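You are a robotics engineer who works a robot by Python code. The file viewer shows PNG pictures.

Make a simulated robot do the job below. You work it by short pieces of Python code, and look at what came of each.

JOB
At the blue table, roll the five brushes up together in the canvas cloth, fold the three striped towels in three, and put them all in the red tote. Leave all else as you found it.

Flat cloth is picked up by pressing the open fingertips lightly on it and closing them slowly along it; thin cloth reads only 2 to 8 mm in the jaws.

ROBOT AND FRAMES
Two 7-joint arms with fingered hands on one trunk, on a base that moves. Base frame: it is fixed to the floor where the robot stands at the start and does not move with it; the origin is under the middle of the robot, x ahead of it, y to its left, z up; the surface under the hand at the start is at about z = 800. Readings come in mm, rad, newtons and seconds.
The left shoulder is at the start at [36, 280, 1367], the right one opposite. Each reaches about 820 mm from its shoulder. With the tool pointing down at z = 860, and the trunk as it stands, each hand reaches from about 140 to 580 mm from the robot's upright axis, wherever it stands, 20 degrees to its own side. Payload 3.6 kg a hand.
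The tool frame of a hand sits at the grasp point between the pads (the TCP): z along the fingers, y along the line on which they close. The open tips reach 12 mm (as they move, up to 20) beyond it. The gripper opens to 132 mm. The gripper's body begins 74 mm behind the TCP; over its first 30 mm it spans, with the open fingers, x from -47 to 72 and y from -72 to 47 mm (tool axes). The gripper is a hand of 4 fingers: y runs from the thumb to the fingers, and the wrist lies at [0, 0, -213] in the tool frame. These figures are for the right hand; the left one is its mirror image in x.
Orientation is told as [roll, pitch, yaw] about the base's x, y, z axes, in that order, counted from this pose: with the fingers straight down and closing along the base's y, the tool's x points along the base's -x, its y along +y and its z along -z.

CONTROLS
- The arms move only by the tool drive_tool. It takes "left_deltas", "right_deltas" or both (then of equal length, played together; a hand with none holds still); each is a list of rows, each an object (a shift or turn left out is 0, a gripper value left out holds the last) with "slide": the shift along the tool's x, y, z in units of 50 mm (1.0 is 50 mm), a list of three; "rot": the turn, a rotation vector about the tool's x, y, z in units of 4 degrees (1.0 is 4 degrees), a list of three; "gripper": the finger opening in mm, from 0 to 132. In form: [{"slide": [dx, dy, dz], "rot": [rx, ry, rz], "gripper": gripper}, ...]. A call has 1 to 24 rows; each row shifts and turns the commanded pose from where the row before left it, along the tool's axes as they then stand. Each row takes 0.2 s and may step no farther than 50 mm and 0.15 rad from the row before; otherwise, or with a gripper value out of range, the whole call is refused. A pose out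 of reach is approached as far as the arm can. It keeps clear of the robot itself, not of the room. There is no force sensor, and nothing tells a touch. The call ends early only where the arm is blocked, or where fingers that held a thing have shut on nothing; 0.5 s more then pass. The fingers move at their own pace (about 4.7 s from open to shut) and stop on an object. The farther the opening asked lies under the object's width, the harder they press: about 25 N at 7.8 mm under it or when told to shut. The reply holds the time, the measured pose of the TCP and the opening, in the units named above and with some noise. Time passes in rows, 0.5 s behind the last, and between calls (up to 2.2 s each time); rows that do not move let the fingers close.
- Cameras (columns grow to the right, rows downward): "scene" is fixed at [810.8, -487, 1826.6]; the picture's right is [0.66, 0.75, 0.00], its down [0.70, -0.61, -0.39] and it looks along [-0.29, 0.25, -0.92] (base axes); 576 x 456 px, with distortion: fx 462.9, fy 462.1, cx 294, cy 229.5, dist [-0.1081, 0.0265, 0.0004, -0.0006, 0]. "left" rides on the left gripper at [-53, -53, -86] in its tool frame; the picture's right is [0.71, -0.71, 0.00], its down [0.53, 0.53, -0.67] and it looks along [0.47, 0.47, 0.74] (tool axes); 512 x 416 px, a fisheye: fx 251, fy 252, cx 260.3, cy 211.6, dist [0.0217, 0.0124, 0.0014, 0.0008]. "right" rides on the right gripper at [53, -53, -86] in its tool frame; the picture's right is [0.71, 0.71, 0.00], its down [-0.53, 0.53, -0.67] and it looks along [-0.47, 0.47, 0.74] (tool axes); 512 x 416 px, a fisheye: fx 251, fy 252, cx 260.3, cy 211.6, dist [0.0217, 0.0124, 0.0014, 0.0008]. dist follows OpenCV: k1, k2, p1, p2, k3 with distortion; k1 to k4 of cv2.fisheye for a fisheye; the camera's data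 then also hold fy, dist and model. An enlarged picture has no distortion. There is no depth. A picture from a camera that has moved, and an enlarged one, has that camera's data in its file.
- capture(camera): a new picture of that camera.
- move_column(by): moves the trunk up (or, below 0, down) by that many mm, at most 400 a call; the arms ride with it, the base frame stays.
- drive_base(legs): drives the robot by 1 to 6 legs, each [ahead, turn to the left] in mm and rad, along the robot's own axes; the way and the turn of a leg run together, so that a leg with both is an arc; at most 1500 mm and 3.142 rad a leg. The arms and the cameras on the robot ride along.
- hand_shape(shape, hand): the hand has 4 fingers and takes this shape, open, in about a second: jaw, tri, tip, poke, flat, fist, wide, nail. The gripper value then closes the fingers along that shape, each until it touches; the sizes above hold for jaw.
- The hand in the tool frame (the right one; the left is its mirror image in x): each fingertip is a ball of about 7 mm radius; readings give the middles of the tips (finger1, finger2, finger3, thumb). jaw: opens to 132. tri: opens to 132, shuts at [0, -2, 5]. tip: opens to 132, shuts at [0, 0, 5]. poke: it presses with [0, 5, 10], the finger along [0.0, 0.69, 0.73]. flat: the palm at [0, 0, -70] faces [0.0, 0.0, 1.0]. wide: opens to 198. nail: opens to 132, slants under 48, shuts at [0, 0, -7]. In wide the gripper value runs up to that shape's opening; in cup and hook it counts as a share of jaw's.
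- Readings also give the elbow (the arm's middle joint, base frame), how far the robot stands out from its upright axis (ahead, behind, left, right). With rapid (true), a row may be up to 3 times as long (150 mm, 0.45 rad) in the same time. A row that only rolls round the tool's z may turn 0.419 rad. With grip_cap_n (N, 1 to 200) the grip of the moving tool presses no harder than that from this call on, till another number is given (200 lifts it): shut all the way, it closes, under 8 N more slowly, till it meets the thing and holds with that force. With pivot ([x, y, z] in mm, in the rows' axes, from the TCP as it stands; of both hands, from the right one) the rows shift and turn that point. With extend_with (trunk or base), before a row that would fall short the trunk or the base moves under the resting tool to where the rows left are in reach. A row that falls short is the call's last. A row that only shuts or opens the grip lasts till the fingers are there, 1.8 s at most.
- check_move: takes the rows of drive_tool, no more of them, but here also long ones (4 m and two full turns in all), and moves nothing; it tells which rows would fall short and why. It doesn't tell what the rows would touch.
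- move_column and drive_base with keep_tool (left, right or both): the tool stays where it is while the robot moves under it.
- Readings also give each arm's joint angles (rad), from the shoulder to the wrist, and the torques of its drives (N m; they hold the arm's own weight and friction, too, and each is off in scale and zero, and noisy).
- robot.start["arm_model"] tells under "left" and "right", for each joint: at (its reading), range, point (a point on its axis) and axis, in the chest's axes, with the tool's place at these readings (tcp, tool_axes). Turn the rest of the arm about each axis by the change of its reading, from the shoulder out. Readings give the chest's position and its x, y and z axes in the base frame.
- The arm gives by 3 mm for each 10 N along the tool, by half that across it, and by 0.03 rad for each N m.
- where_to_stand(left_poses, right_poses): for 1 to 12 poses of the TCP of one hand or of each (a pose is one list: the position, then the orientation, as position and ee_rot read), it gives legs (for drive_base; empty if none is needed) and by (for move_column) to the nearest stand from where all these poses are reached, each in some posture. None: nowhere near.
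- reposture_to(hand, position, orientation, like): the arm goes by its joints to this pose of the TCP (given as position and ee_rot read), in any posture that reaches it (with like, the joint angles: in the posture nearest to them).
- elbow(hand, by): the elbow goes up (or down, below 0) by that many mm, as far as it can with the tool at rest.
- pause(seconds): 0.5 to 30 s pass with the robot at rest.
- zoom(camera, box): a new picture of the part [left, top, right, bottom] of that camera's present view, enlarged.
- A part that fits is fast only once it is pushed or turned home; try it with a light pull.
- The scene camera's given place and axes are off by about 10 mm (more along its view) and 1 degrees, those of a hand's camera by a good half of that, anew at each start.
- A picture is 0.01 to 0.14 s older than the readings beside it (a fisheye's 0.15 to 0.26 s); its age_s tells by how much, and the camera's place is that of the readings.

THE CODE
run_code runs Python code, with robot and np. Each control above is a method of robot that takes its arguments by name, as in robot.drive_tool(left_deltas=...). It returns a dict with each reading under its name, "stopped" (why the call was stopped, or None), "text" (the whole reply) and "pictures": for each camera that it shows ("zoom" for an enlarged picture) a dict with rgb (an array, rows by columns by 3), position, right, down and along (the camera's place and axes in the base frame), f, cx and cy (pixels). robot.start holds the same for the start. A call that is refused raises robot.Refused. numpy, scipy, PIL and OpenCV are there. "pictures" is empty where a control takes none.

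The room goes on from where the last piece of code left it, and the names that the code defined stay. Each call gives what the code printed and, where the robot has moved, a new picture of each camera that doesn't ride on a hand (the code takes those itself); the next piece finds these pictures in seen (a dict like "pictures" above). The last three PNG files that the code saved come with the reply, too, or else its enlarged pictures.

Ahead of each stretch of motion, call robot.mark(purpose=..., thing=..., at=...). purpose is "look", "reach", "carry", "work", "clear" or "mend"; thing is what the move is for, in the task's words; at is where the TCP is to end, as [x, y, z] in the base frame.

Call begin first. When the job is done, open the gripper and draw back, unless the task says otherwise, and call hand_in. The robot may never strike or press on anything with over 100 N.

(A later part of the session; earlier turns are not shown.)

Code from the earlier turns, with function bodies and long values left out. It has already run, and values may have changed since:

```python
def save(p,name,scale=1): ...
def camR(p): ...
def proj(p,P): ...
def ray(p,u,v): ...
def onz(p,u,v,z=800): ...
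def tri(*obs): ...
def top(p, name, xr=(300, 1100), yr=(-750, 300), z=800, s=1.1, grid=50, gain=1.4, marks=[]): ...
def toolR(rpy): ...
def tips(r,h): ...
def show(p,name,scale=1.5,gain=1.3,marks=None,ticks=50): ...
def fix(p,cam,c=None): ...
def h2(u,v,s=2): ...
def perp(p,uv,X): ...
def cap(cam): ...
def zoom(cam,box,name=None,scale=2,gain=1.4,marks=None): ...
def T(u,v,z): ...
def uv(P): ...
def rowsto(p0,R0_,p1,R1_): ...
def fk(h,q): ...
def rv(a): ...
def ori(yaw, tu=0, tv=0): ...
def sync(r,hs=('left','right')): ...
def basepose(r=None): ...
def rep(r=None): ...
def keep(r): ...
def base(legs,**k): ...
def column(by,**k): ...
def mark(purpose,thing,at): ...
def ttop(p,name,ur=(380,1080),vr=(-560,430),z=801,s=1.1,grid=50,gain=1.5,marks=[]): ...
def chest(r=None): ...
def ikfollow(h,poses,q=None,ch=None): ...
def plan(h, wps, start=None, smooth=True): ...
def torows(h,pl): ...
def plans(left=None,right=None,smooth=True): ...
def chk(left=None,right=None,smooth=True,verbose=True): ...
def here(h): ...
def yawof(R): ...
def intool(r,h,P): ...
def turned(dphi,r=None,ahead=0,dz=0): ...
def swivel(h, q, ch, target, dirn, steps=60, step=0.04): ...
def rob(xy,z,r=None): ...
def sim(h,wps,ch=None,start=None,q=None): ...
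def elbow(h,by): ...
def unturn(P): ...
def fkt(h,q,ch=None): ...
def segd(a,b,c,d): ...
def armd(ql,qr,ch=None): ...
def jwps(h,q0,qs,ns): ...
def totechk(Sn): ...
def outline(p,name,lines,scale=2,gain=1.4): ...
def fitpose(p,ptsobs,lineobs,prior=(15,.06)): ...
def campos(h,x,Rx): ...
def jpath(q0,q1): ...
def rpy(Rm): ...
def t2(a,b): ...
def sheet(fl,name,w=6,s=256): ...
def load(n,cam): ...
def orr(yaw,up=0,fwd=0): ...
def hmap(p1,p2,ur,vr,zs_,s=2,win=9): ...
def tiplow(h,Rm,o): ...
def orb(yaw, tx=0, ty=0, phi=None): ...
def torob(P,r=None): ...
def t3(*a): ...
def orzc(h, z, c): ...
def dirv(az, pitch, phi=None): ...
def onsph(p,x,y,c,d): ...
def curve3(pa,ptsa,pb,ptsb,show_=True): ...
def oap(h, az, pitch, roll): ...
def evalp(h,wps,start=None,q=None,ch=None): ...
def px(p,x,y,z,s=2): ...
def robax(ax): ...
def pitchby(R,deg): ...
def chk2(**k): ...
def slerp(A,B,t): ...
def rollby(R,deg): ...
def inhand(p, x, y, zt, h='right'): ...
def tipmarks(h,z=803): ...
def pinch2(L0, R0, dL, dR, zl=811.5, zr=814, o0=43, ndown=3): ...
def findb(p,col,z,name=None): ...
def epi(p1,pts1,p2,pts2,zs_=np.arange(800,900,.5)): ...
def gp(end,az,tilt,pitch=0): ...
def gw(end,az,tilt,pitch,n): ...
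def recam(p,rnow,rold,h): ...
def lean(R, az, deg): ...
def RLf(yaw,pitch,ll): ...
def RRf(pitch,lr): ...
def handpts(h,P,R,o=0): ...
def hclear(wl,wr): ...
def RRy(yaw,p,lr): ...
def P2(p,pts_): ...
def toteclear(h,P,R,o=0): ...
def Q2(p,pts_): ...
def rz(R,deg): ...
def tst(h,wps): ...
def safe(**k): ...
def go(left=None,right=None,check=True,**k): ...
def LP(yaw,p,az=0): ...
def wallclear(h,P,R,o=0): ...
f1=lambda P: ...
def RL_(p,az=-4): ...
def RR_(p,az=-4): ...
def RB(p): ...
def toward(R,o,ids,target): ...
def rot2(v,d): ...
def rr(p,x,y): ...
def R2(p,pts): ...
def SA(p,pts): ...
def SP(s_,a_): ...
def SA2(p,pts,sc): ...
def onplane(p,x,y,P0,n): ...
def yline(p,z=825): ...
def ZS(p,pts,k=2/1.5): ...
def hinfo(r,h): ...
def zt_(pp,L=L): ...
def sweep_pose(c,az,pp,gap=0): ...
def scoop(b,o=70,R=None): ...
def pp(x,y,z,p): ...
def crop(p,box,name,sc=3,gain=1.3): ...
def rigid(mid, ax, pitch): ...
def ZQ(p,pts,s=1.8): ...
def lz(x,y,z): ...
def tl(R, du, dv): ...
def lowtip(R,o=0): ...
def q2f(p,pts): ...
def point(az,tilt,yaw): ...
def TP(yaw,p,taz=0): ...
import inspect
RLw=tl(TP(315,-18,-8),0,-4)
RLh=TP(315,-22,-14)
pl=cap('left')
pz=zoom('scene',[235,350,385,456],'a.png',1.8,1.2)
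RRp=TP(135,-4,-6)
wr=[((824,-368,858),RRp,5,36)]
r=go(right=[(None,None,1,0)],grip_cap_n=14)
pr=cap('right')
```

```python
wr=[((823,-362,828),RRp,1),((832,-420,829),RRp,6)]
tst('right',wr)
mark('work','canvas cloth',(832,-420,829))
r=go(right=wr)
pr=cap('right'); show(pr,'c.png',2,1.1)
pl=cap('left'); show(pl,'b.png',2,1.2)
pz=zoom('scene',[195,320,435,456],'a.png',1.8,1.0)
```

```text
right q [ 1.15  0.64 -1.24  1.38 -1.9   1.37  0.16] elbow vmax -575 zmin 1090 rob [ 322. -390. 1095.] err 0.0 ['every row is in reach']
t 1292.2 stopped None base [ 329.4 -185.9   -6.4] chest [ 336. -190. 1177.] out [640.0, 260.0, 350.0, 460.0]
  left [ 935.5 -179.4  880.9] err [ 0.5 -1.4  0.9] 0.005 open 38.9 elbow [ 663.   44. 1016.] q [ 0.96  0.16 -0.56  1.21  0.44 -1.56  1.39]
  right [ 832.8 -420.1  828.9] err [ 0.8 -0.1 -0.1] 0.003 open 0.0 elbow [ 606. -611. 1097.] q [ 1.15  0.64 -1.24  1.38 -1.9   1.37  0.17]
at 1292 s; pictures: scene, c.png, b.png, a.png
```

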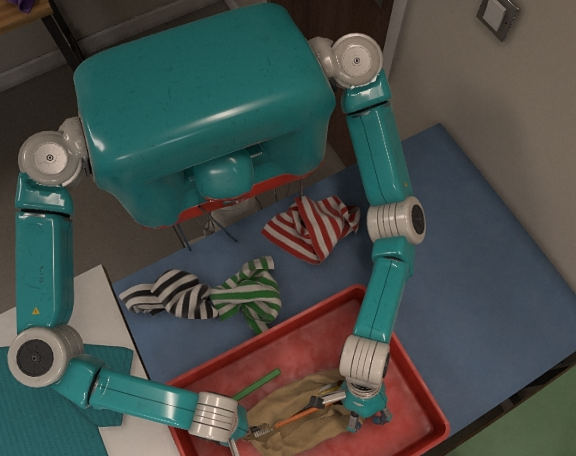

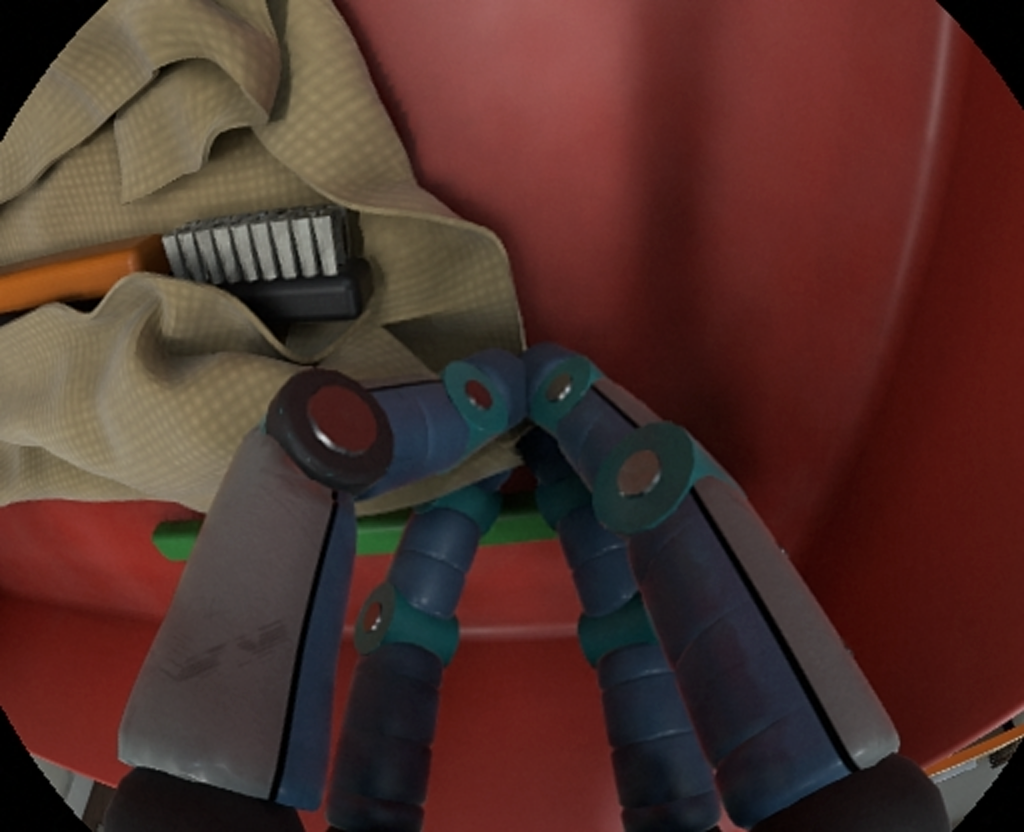

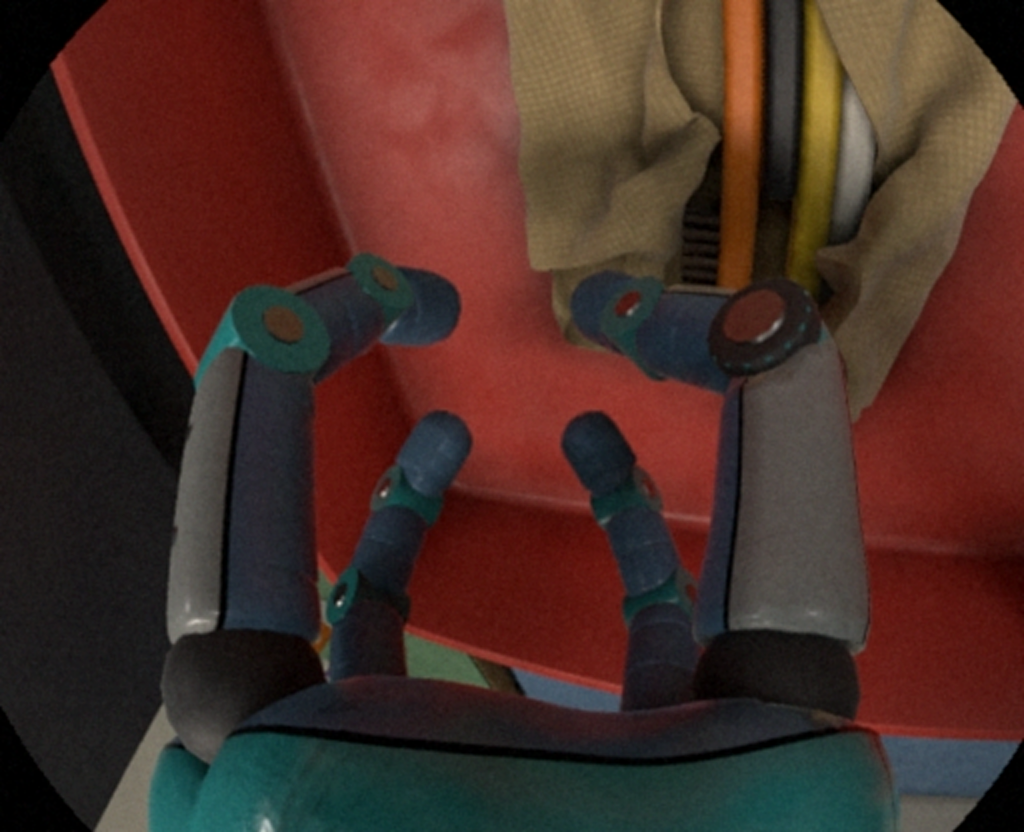

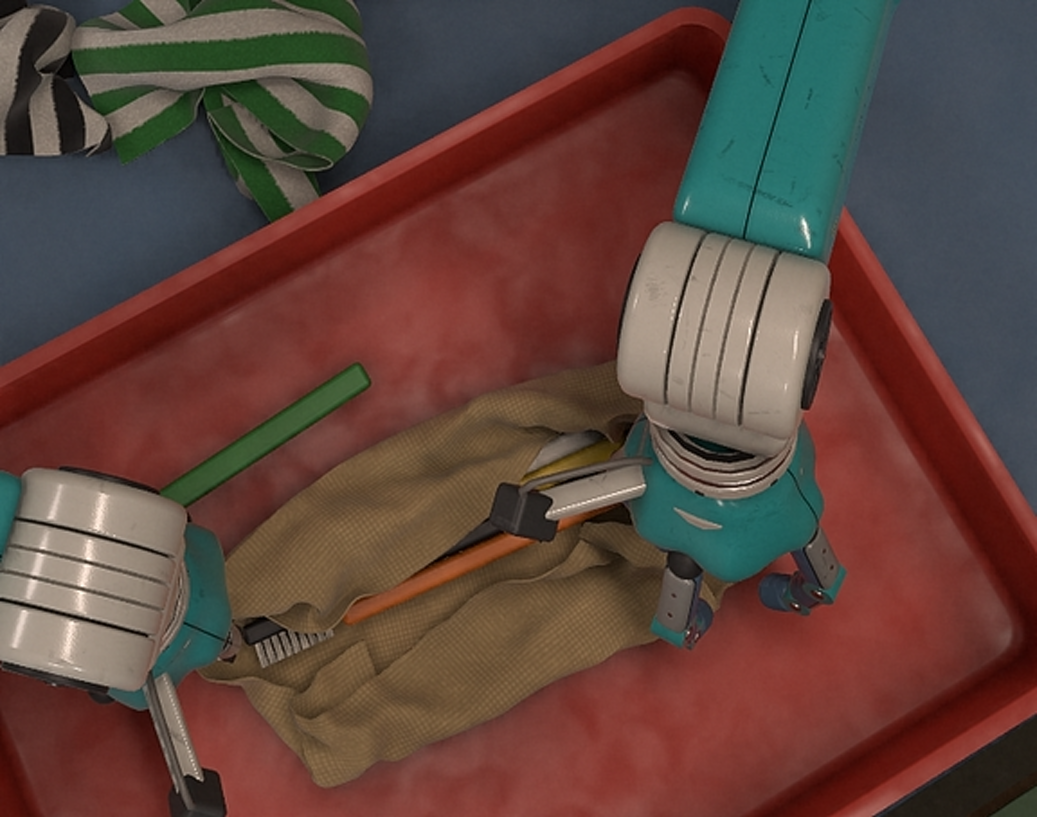

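```python
RRq=tl(RRp,0,4)
print(toteclear('right',(850,-452,829),RRq,0),toteclear('right',(850,-452,829),RRq,26))
wr=[((850,-452,829),RRq,4)]
tst('right',wr)
mark('work','canvas cloth',(850,-452,829))
r=go(right=wr)
pr=cap('right'); show(pr,'c.png',2,1.1)
pl=cap('left'); show(pl,'b.png',2,1.2)
pz=zoom('scene',[195,320,435,456],'a.png',1.8,1.0)
```

```text
13 9
right q [ 1.17  0.64 -1.26  1.28 -1.91  1.38  0.09] elbow vmax -607 zmin 1097 rob [ 326. -388. 1102.] err 0.0 ['every row is in reach']
t 1293.5 stopped None base [ 329.4 -185.9   -6.4] chest [ 336. -189. 1177.] out [640.0, 260.0, 350.0, 450.0]
  left [ 935.6 -179.3  880.8] err [ 0.6 -1.3  0.8] 0.005 open 38.9 elbow [ 663.   44. 1016.] q [ 0.96  0.16 -0.56  1.21  0.44 -1.56  1.39]
  right [ 850.8 -452.5  829.7] err [ 0.8 -0.5  0.7] 0.005 open 0.0 elbow [ 610. -609. 1104.] q [ 1.18  0.64 -1.26  1.29 -1.91  1.38  0.09]
at 1294 s; pictures: scene, c.png, b.png, a.png
```

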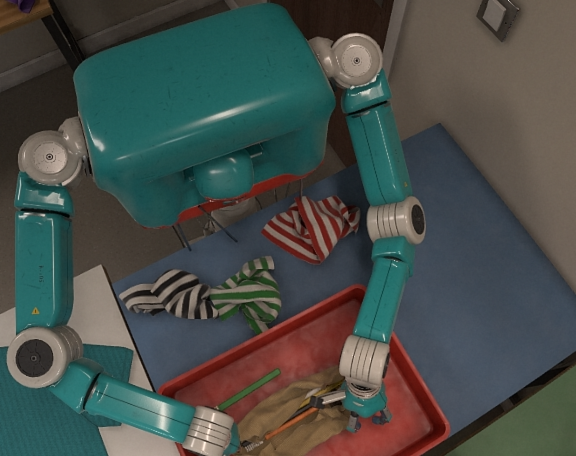

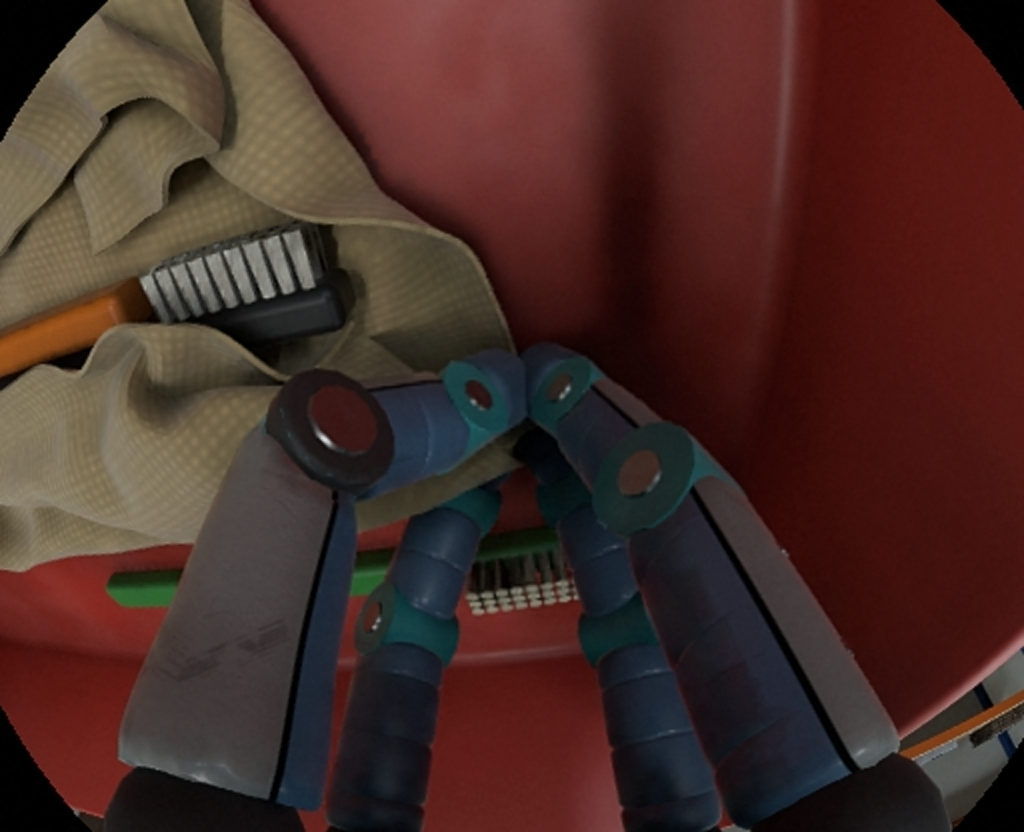

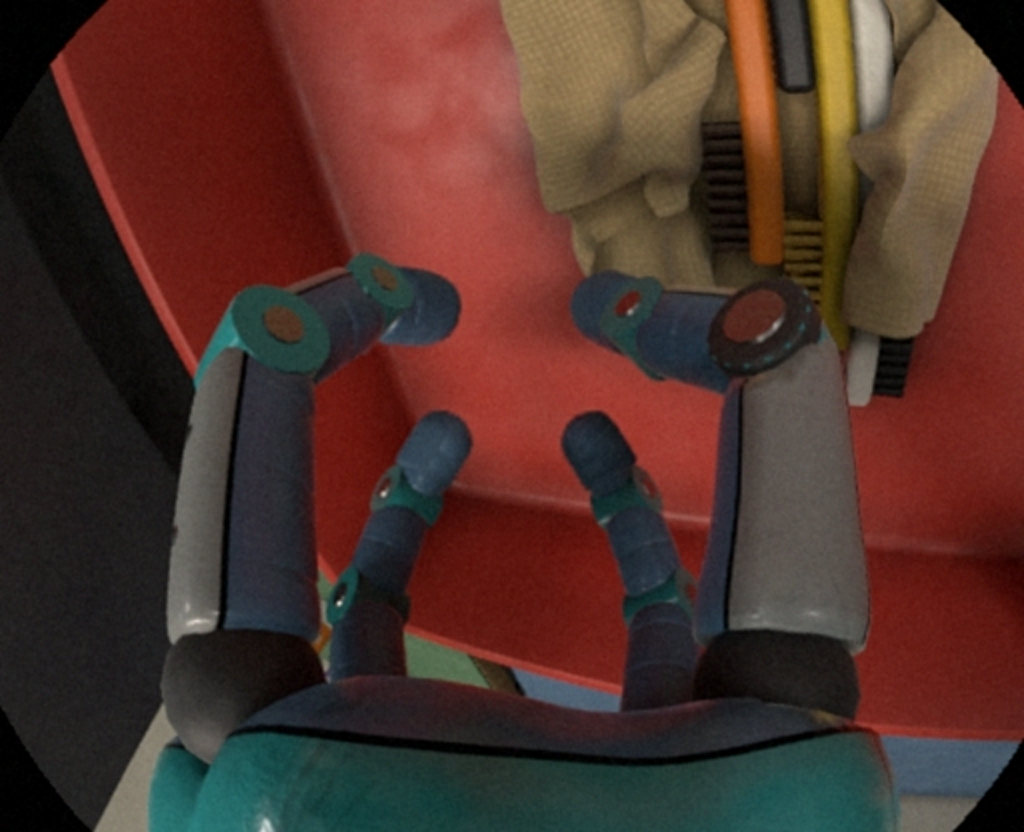

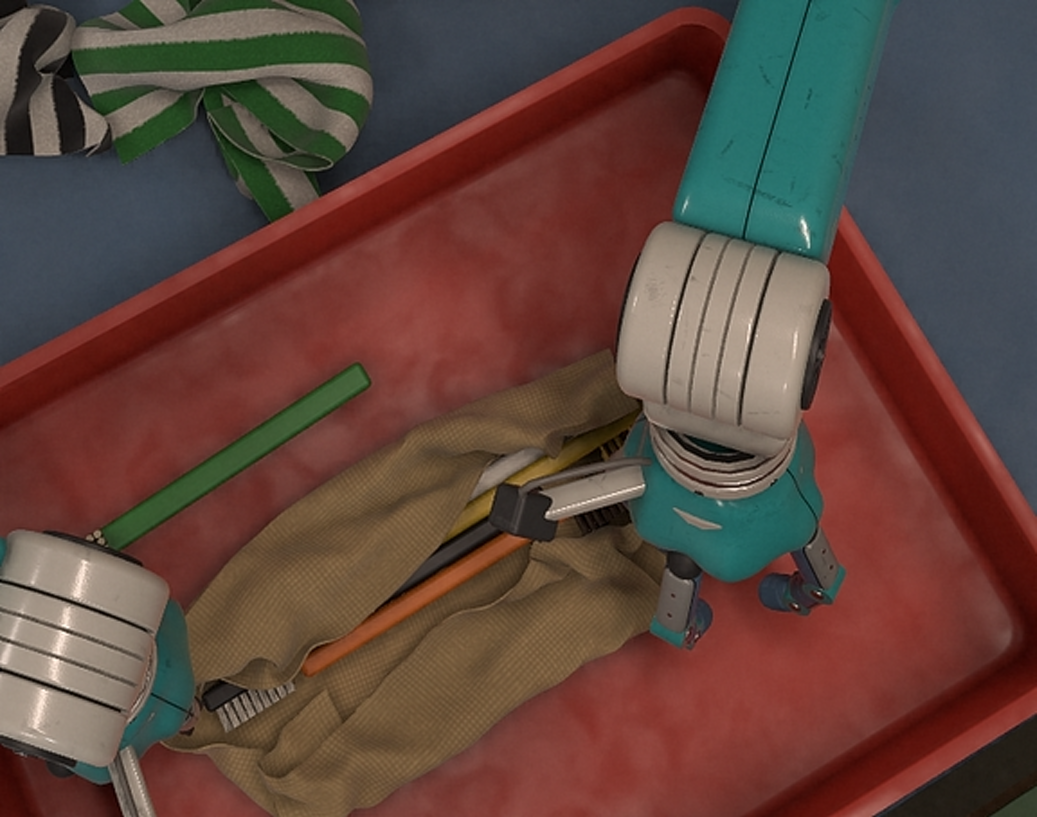

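```python
print('white',Q2(pl,[(858,403,819),(905,395,819),(872,60,821)]),'yellow',Q2(pl,[(838,345,819),(805,220,821),(830,30,821)]),'orange',Q2(pl,[(767,262,821),(745,10,821),(705,122,821)]),'black',Q2(pl,[(797,90,821)]))
print('flap',Q2(pl,[(850,325,823),(925,330,815),(852,145,826),(935,10,822)]),'bottom',Q2(pl,[(745,280,807),(590,275,807),(550,210,812),(722,35,826)]))
print(ZQ(pz,[(305,668,821),(205,697,821),(225,727,821),(325,690,812),(262,765,825),(470,500,824),(400,590,824),(300,660,826),(410,435,812),(610,352,812),(230,560,812)]))
RLp=tl(TP(315,-8,-6),0,-6)
print(lowtip(RLp,14))
print([toteclear('left',(866,v_,821),RLp,14) for v_ in (-104,-108,-112,-118)])
```

```text
white [(851, -138), (835, -143), (854, -238)] yellow [(860, -159), (872, -197), (864, -245)] orange [(883, -185), (883, -251), (897, -224)] black [(873, -231)]
flap [(858, -168), (832, -164), (861, -218), (838, -251)] bottom [(889, -174), (940, -176), (948, -201), (890, -245)]
[(887, -373), (875, -421), (891, -418), (900, -370), (914, -410), (859, -267), (878, -317), (882, -374), (817, -278), (831, -169), (826, -384)]
[[ -8.023  11.4    -5.166]
 [ 11.476   9.073  -2.64 ]
 [  9.407 -10.509  -4.698]
 [-10.092  -8.183  -7.224]]
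[-4, 0, 4, 10]
at 1294 s; pictures: none, as the robot has not moved
```

```python
RLp=tl(TP(315,-6,-4),0,-4)
print(lowtip(RLp,14),toteclear('left',(857,-113,823),RLp,14))
wl=[((875,-125,872),RLp,4,14),((857,-114,842),RLp,2,14)]
tst('left',wl+[((857,-114,823),RLp,2),((858,-166,823),RLp,5)])
mark('reach','white brush',(857,-114,823))
r=go(left=wl)
pl=cap('left'); show(pl,'b.png',2,1.2,marks=tipmarks('left',816))
```

```text
[[ -8.609  10.919  -5.259]
 [ 11.033   9.405  -3.29 ]
 [  9.652 -10.298  -4.668]
 [ -9.99   -8.784  -6.636]] 5
left q [ 0.88  0.09 -0.58  1.19  0.45 -1.79  1.57] elbow vmax 74 zmin 976 rob [286. 251. 991.] err 0.0 ['every row is in reach']
t 1295.3 stopped None base [ 329.4 -185.9   -6.4] chest [ 336. -189. 1177.] out [640.0, 260.0, 370.0, 450.0]
  left [ 857.9 -114.9  842.5] err [ 0.9 -0.9  0.5] 0.004 open 14.0 elbow [642.  76. 983.] q [ 0.83  0.21 -0.55  1.38  0.5  -1.88  1.55]
  right [ 850.7 -452.1  828.9] err [ 0.7 -0.1 -0.1] 0.005 open 0.0 elbow [ 610. -608. 1103.] q [ 1.18  0.64 -1.26  1.29 -1.91  1.38  0.1 ]
at 1295 s; pictures: scene, b.png
```

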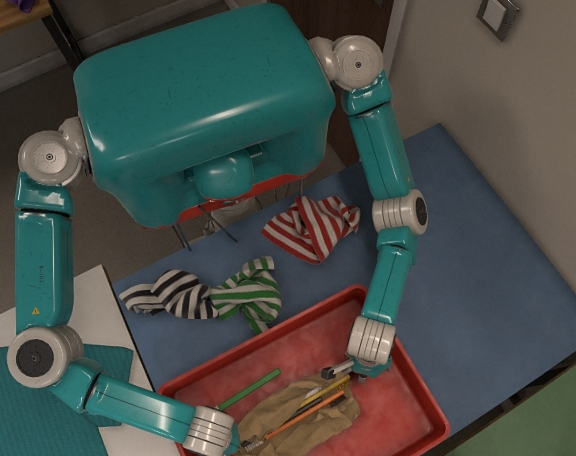

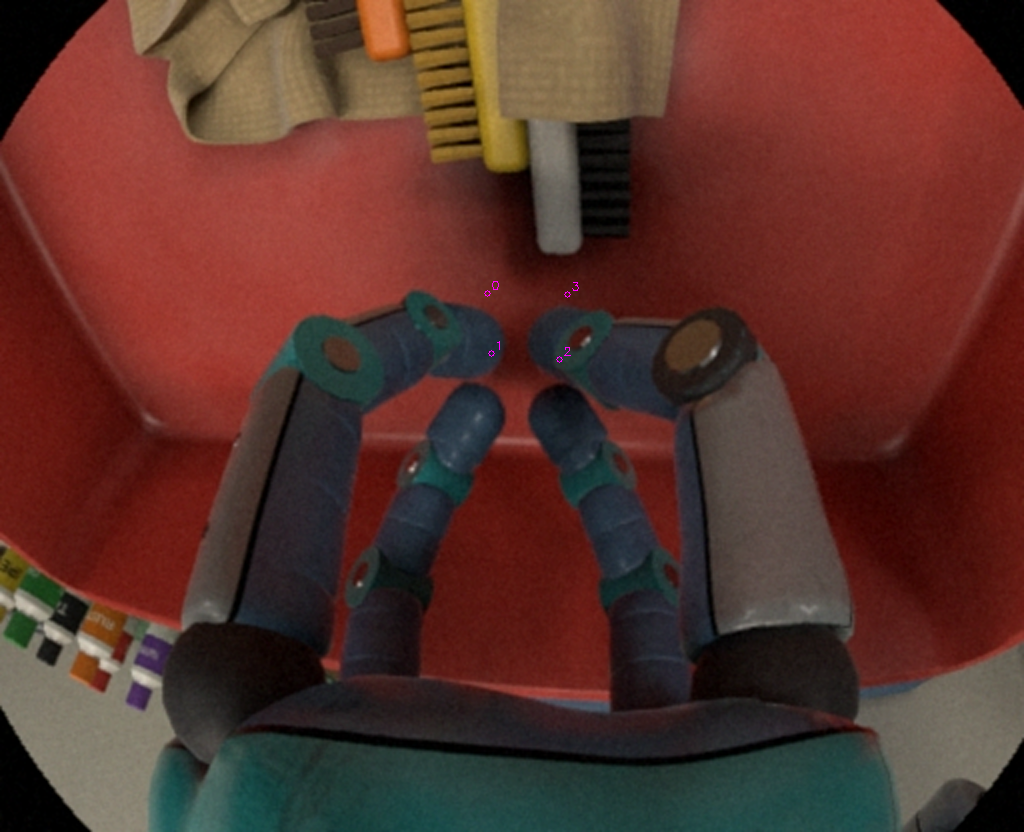

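```python
mark('work','white and yellow brushes',(858,-166,823))
r=go(left=[((856,-114,823),RLp,2,14),((857,-166,823.5),RLp,6,14)])
pl=cap('left'); show(pl,'b.png',2,1.2)
pz=zoom('scene',[195,320,435,456],'a.png',1.8,1.0)
```

```text
t 1297.5 stopped None base [ 329.4 -185.9   -6.4] chest [ 336. -189. 1177.] out [640.0, 260.0, 350.0, 450.0]
  left [ 857.3 -167.3  824. ] err [ 0.3 -1.3  0.5] 0.004 open 14.0 elbow [642.  32. 991.] q [ 0.89  0.09 -0.58  1.2   0.45 -1.8   1.58]
  right [ 850.6 -452.1  829. ] err [ 0.6 -0.1  0. ] 0.005 open 0.0 elbow [ 610. -608. 1103.] q [ 1.18  0.64 -1.26  1.29 -1.91  1.38  0.1 ]
at 1297 s; pictures: scene, b.png, a.png
```

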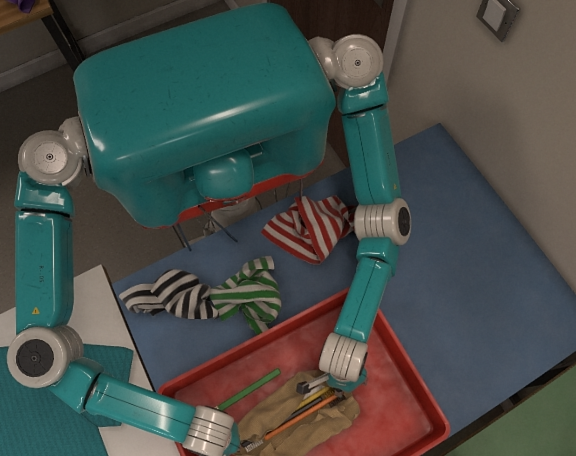

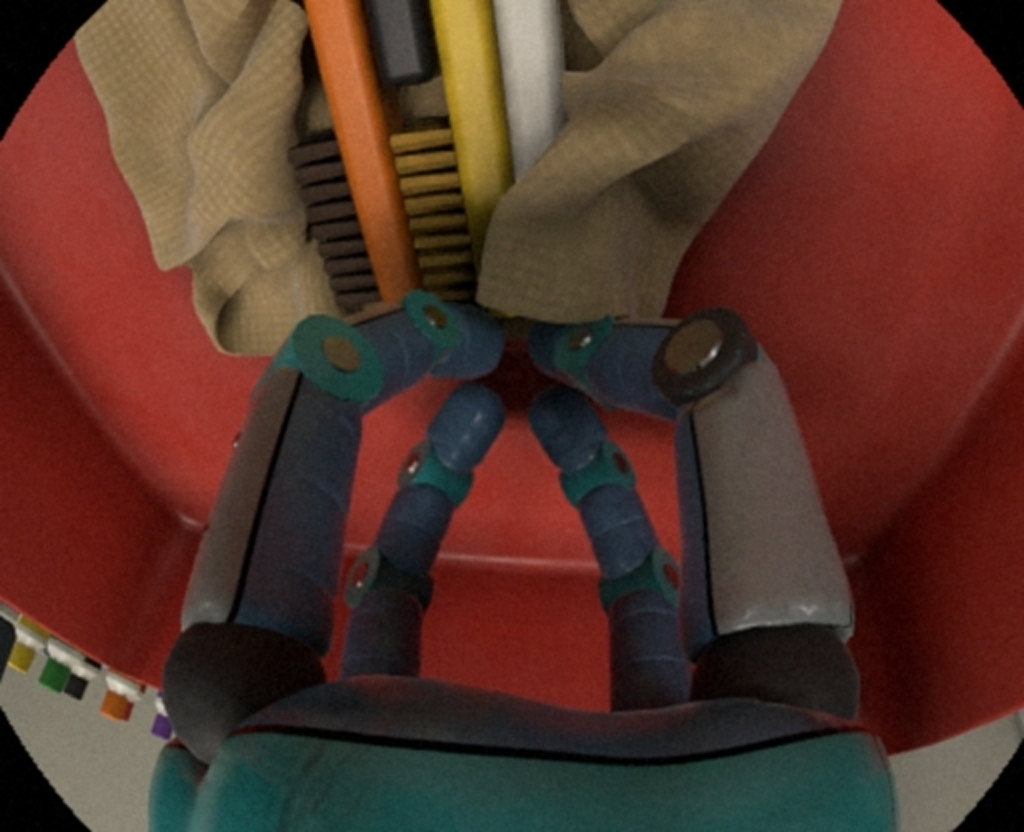

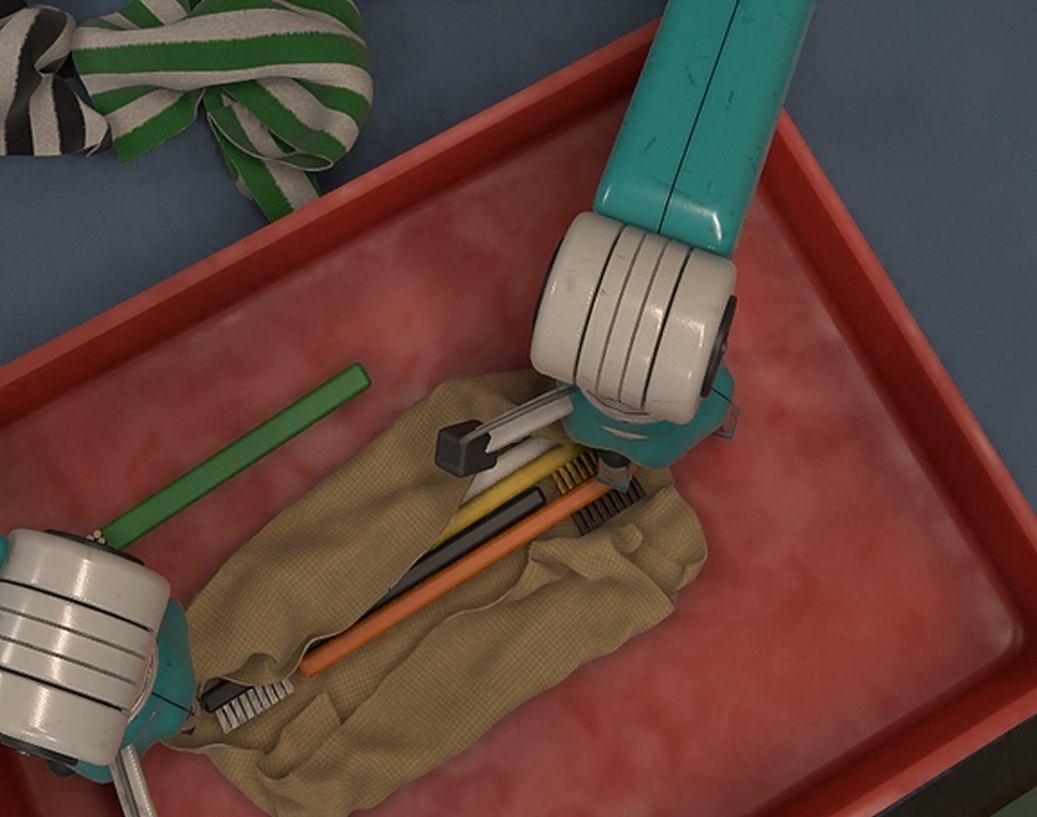

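```python
RLn=TP(315,-16,-20)
print(lowtip(RLn,12))
for v_ in (-250,-270,-285):
    print(v_,hclear([((858,v_,837),RLn)],[((850,-452,829),RRq)]))
wl=[((857,-158,835),RLp,1,14),((858,-175,868),None,2,12),((858,-250,868),RLn,3,12)]
tst('left',wl+[((858,-280,837),RLn,3),((897,-250,837),RLn,3)])
mark('reach','canvas cloth',(858,-270,837))
r=go(left=wl)
pl=cap('left'); show(pl,'b.png',2,1.2,marks=tipmarks('left',822))
pr=cap('right'); show(pr,'c.png',2,1.1)
```

```text
[[ -3.864  11.189  -7.34 ]
 [ 12.742   5.144  -2.273]
 [  6.454 -12.132  -2.273]
 [-10.152  -6.087  -7.34 ]]
-250 [64]
-270 [45]
-285 [31]
left q [ 1.03 -0.01 -0.63  0.96  0.47 -1.48  1.35] elbow vmax 39 zmin 991 rob [ 302.  209. 1023.] err 0.0 ['every row is in reach']
t 1299.2 stopped None base [ 329.4 -185.9   -6.4] chest [ 336. -189. 1176.] out [640.0, 260.0, 350.0, 450.0]
  left [ 858.3 -251.   868.5] err [ 0.3 -1.   0.5] 0.004 open 11.7 elbow [ 647.    4. 1007.] q [ 0.96  0.03 -0.65  1.25  0.47 -1.67  1.45]
  right [ 850.8 -452.   829.1] err [ 0.8 -0.   0.1] 0.005 open 0.0 elbow [ 610. -609. 1103.] q [ 1.18  0.64 -1.26  1.29 -1.91  1.38  0.1 ]
at 1299 s; pictures: scene, b.png, c.png
```

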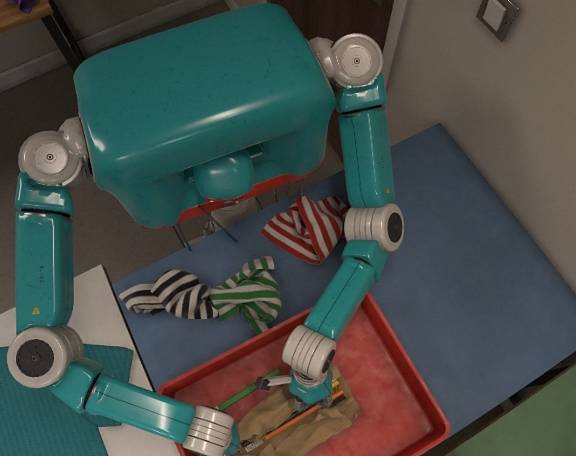

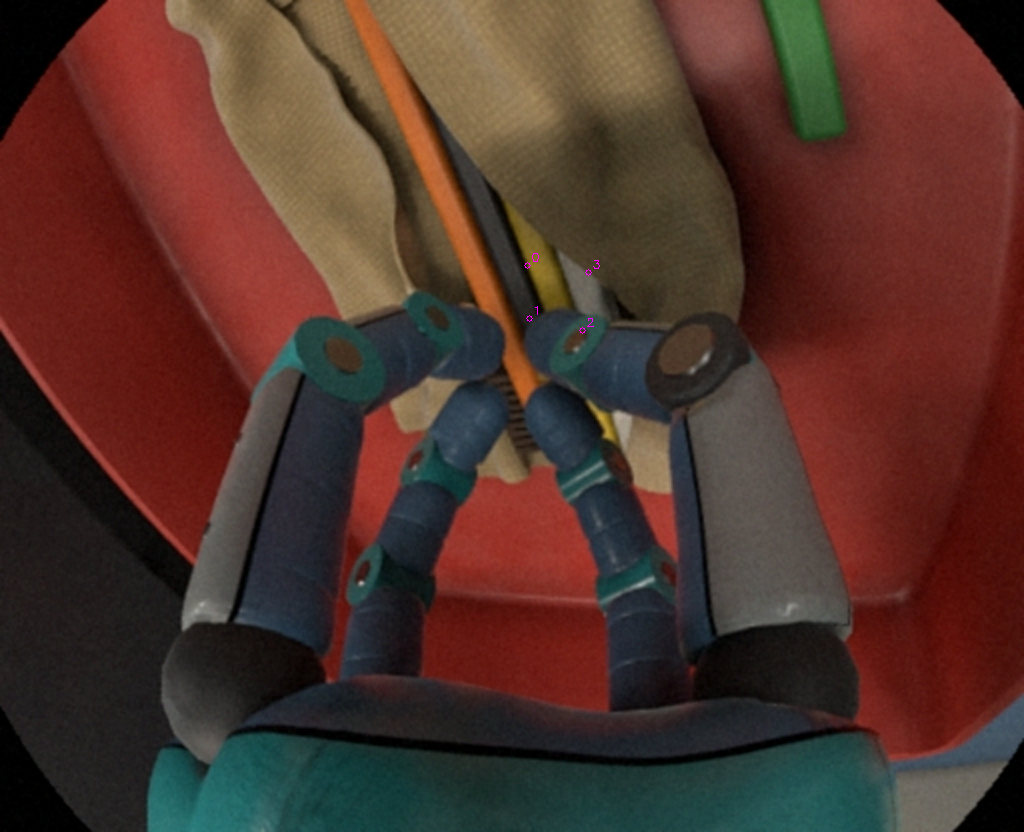

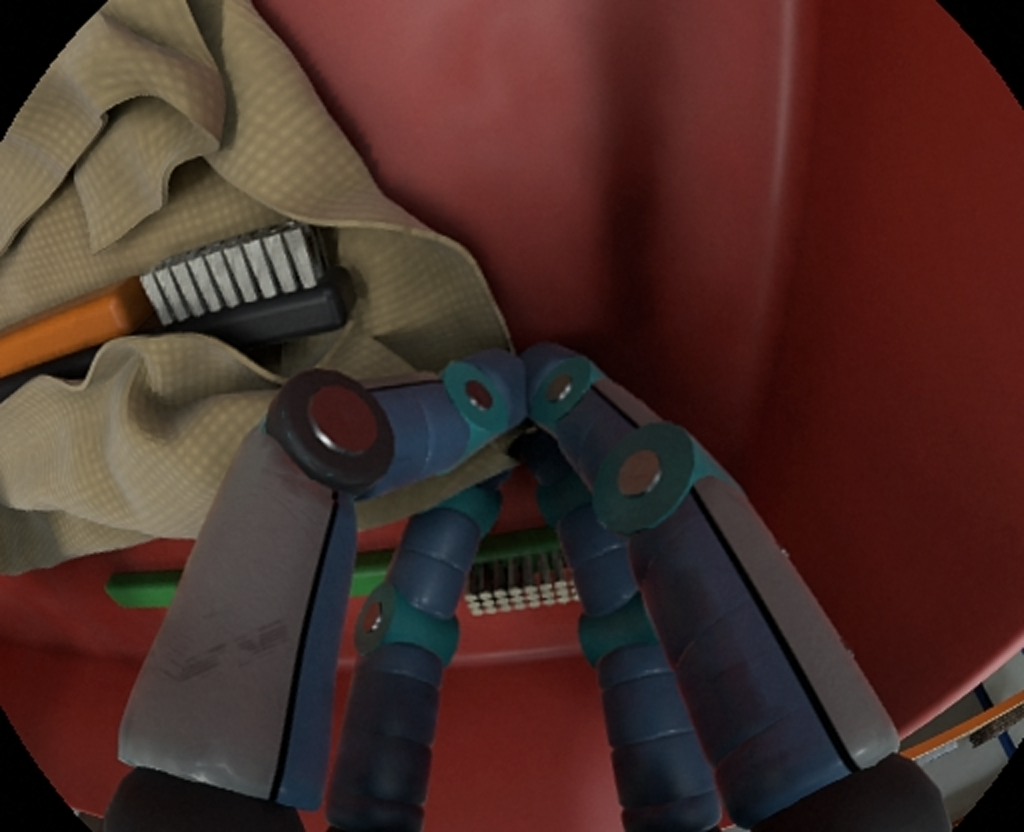

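```python
RLn2=TP(315,-19,-22)
wl=[((858,-282,850),RLn,2,12),((858,-284,837),RLn,2,12)]
tst('left',wl+[((893,-258,837.5),RLn2,4)])
mark('work','canvas cloth',(893,-258,837.5))
r=go(left=wl); print(r['left_fingertips'])
r=go(left=[((893,-258,837.5),RLn2,5,12)]); print(r['left_fingertips'])
pl=cap('left'); show(pl,'b.png',2,1.2)
pr=cap('right'); show(pr,'c.png',2,1.1)
pz=zoom('scene',[195,320,435,456],'a.png',1.8,1.0)
```

```text
left q [ 1.    0.   -0.66  1.03  0.45 -1.46  1.36] elbow vmax -6 zmin 1011 rob [ 298.  215. 1014.] err 0.0 ['every row is in reach']
t 1300.3 stopped None base [ 329.4 -185.9   -6.4] chest [ 336. -189. 1176.] out [640.0, 260.0, 360.0, 450.0]
  left [ 858.8 -285.1  837.3] err [ 0.8 -1.1  0.3] 0.004 open 11.7 elbow [ 640.  -27. 1014.] q [ 1.   -0.07 -0.68  1.04  0.43 -1.54  1.45]
  right [ 850.6 -452.2  829. ] err [ 0.6 -0.2  0. ] 0.005 open 0.0 elbow [ 610. -609. 1103.] q [ 1.18  0.64 -1.26  1.29 -1.91  1.38  0.1 ]
[[-12.8, 0.2, 4.9], [-0.1, 11.9, 4.6], [12.6, 0.7, 5.0], [-0.1, -12.9, 5.6]]
t 1301.8 stopped None base [ 329.4 -185.9   -6.4] chest [ 336. -190. 1176.] out [640.0, 260.0, 350.0, 450.0]
  left [ 894.8 -258.7  837.8] err [ 1.8 -0.7  0.3] 0.006 open 11.7 elbow [ 649.   -8. 1015.] q [ 1.   -0.   -0.65  1.03  0.44 -1.46  1.36]
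  right [ 850.8 -452.3  828.9] err [ 0.8 -0.3 -0.1] 0.005 open 0.0 elbow [ 610. -609. 1103.] q [ 1.18  0.64 -1.26  1.29 -1.91  1.38  0.1 ]
[[-12.8, 0.2, 4.9], [-0.1, 11.9, 4.6], [12.6, 0.7, 5.0], [-0.1, -12.9, 5.6]]
at 1302 s; pictures: scene, b.png, c.png, a.png
```

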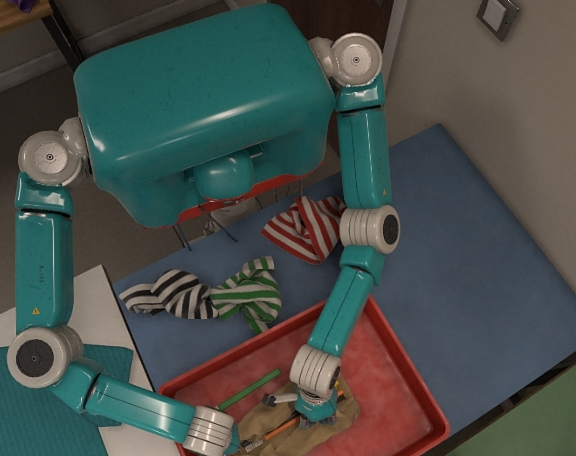

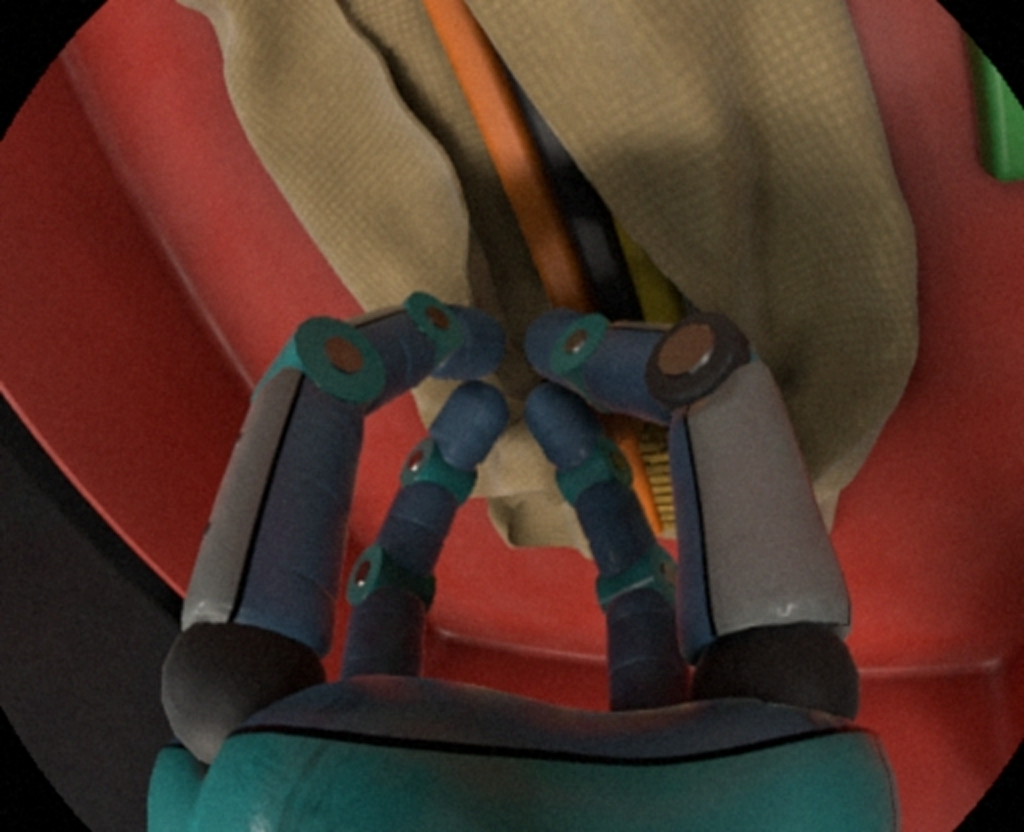

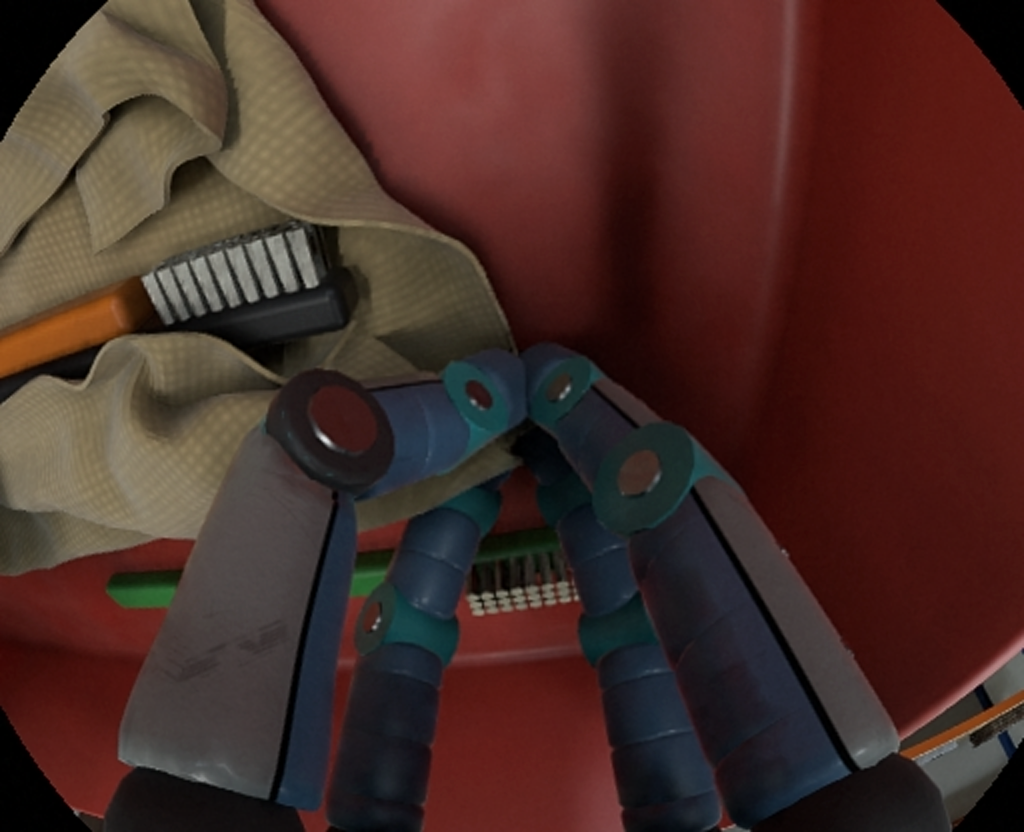

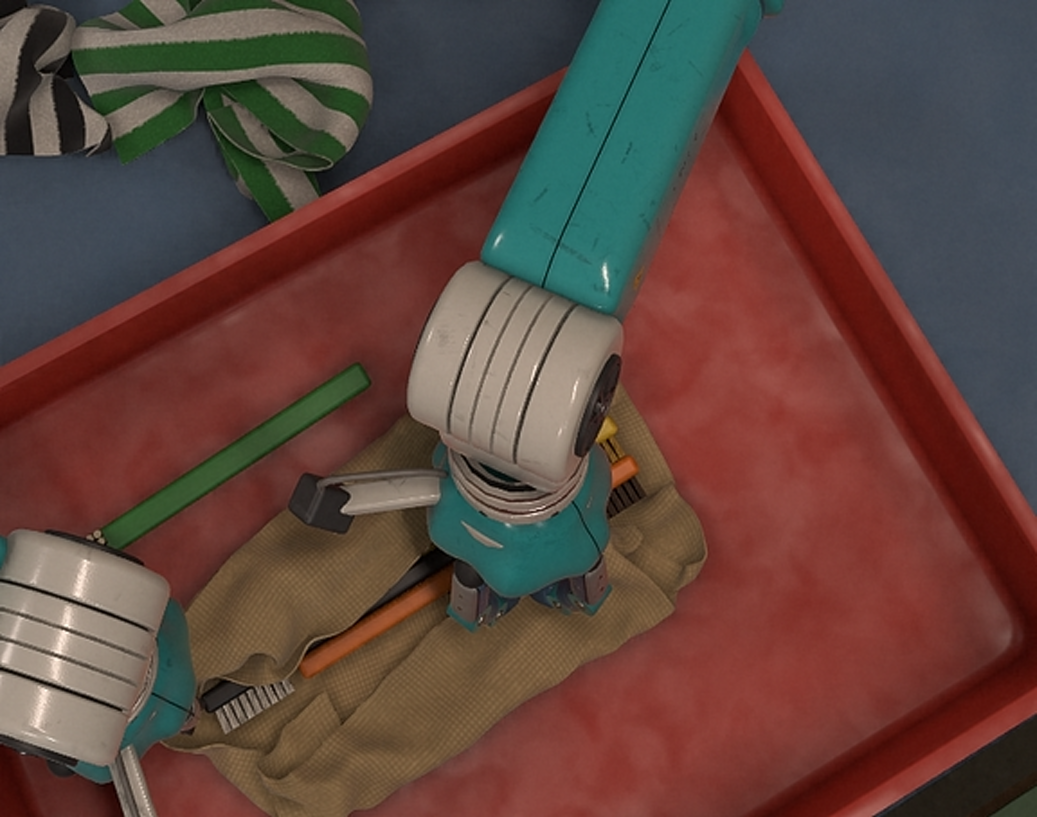

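```python
mark('mend','canvas cloth',(893,-258,834.5))
r=go(left=[((875,-272,848),RLn,2,12),((857,-285,845),RLn,2,12),((857,-285,833.5),RLn,2,12)]); print(r['left_fingertips'])
pl=cap('left'); show(pl,'b.png',2,1.2)
```

```text
t 1303.6 stopped None base [ 329.4 -185.9   -6.4] chest [ 336. -189. 1177.] out [640.0, 260.0, 360.0, 450.0]
  left [ 857.4 -286.4  834.4] err [ 0.4 -1.4  0.9] 0.005 open 11.9 elbow [ 640.  -26. 1014.] q [ 1.   -0.07 -0.69  1.04  0.44 -1.52  1.46]
  right [ 850.7 -452.2  829. ] err [ 0.7 -0.2  0. ] 0.005 open 0.0 elbow [ 610. -608. 1103.] q [ 1.18  0.64 -1.26  1.29 -1.91  1.38  0.1 ]
[[-12.8, 0.2, 4.9], [-0.1, 11.9, 4.6], [12.6, 0.7, 5.0], [0.1, -12.2, 5.8]]
at 1304 s; pictures: scene, b.png
```

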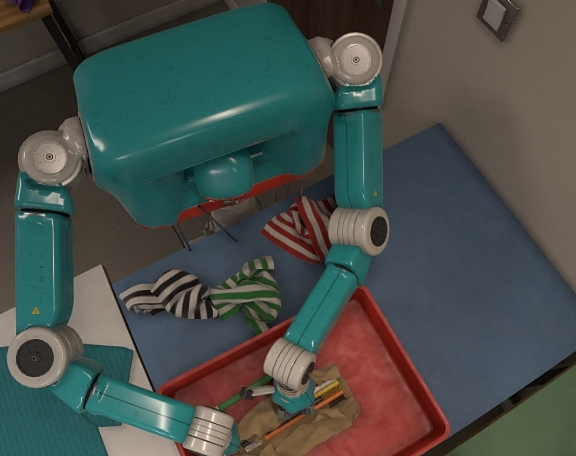

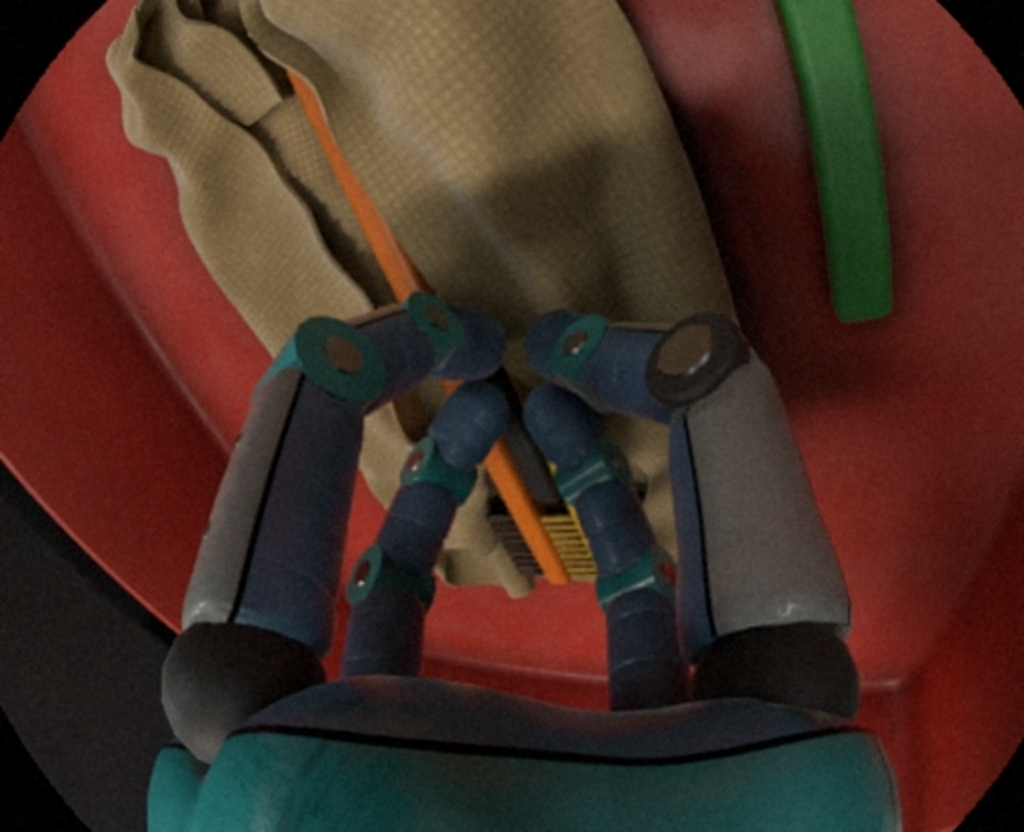

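```python
mark('work','canvas cloth',(893,-260,833))
r=go(left=[((858,-284,832.5),RLn,1,12),((875,-272,832.8),slerp(RLn,RLn2,.5) if callable(slerp) and len(inspect.signature(slerp).parameters)==3 else RLn,3,12)]); print(r['left_fingertips'])
pl=cap('left'); show(pl,'b.png',2,1.2)
```

```text
t 1304.8 stopped None base [ 329.4 -185.9   -6.4] chest [ 336. -189. 1177.] out [640.0, 260.0, 350.0, 450.0]
  left [ 875.3 -273.4  834.7] err [ 0.3 -1.4  1.9] 0.007 open 11.7 elbow [ 645.  -18. 1016.] q [ 1.   -0.04 -0.67  1.03  0.45 -1.49  1.4 ]
  right [ 850.6 -452.   829.1] err [0.6 0.  0.1] 0.005 open 0.0 elbow [ 610. -608. 1103.] q [ 1.18  0.64 -1.26  1.29 -1.91  1.38  0.1 ]
[[-12.8, 0.2, 4.9], [-0.1, 11.9, 4.6], [12.6, 0.7, 5.0], [-0.1, -12.7, 5.4]]
at 1305 s; pictures: scene, b.png
```

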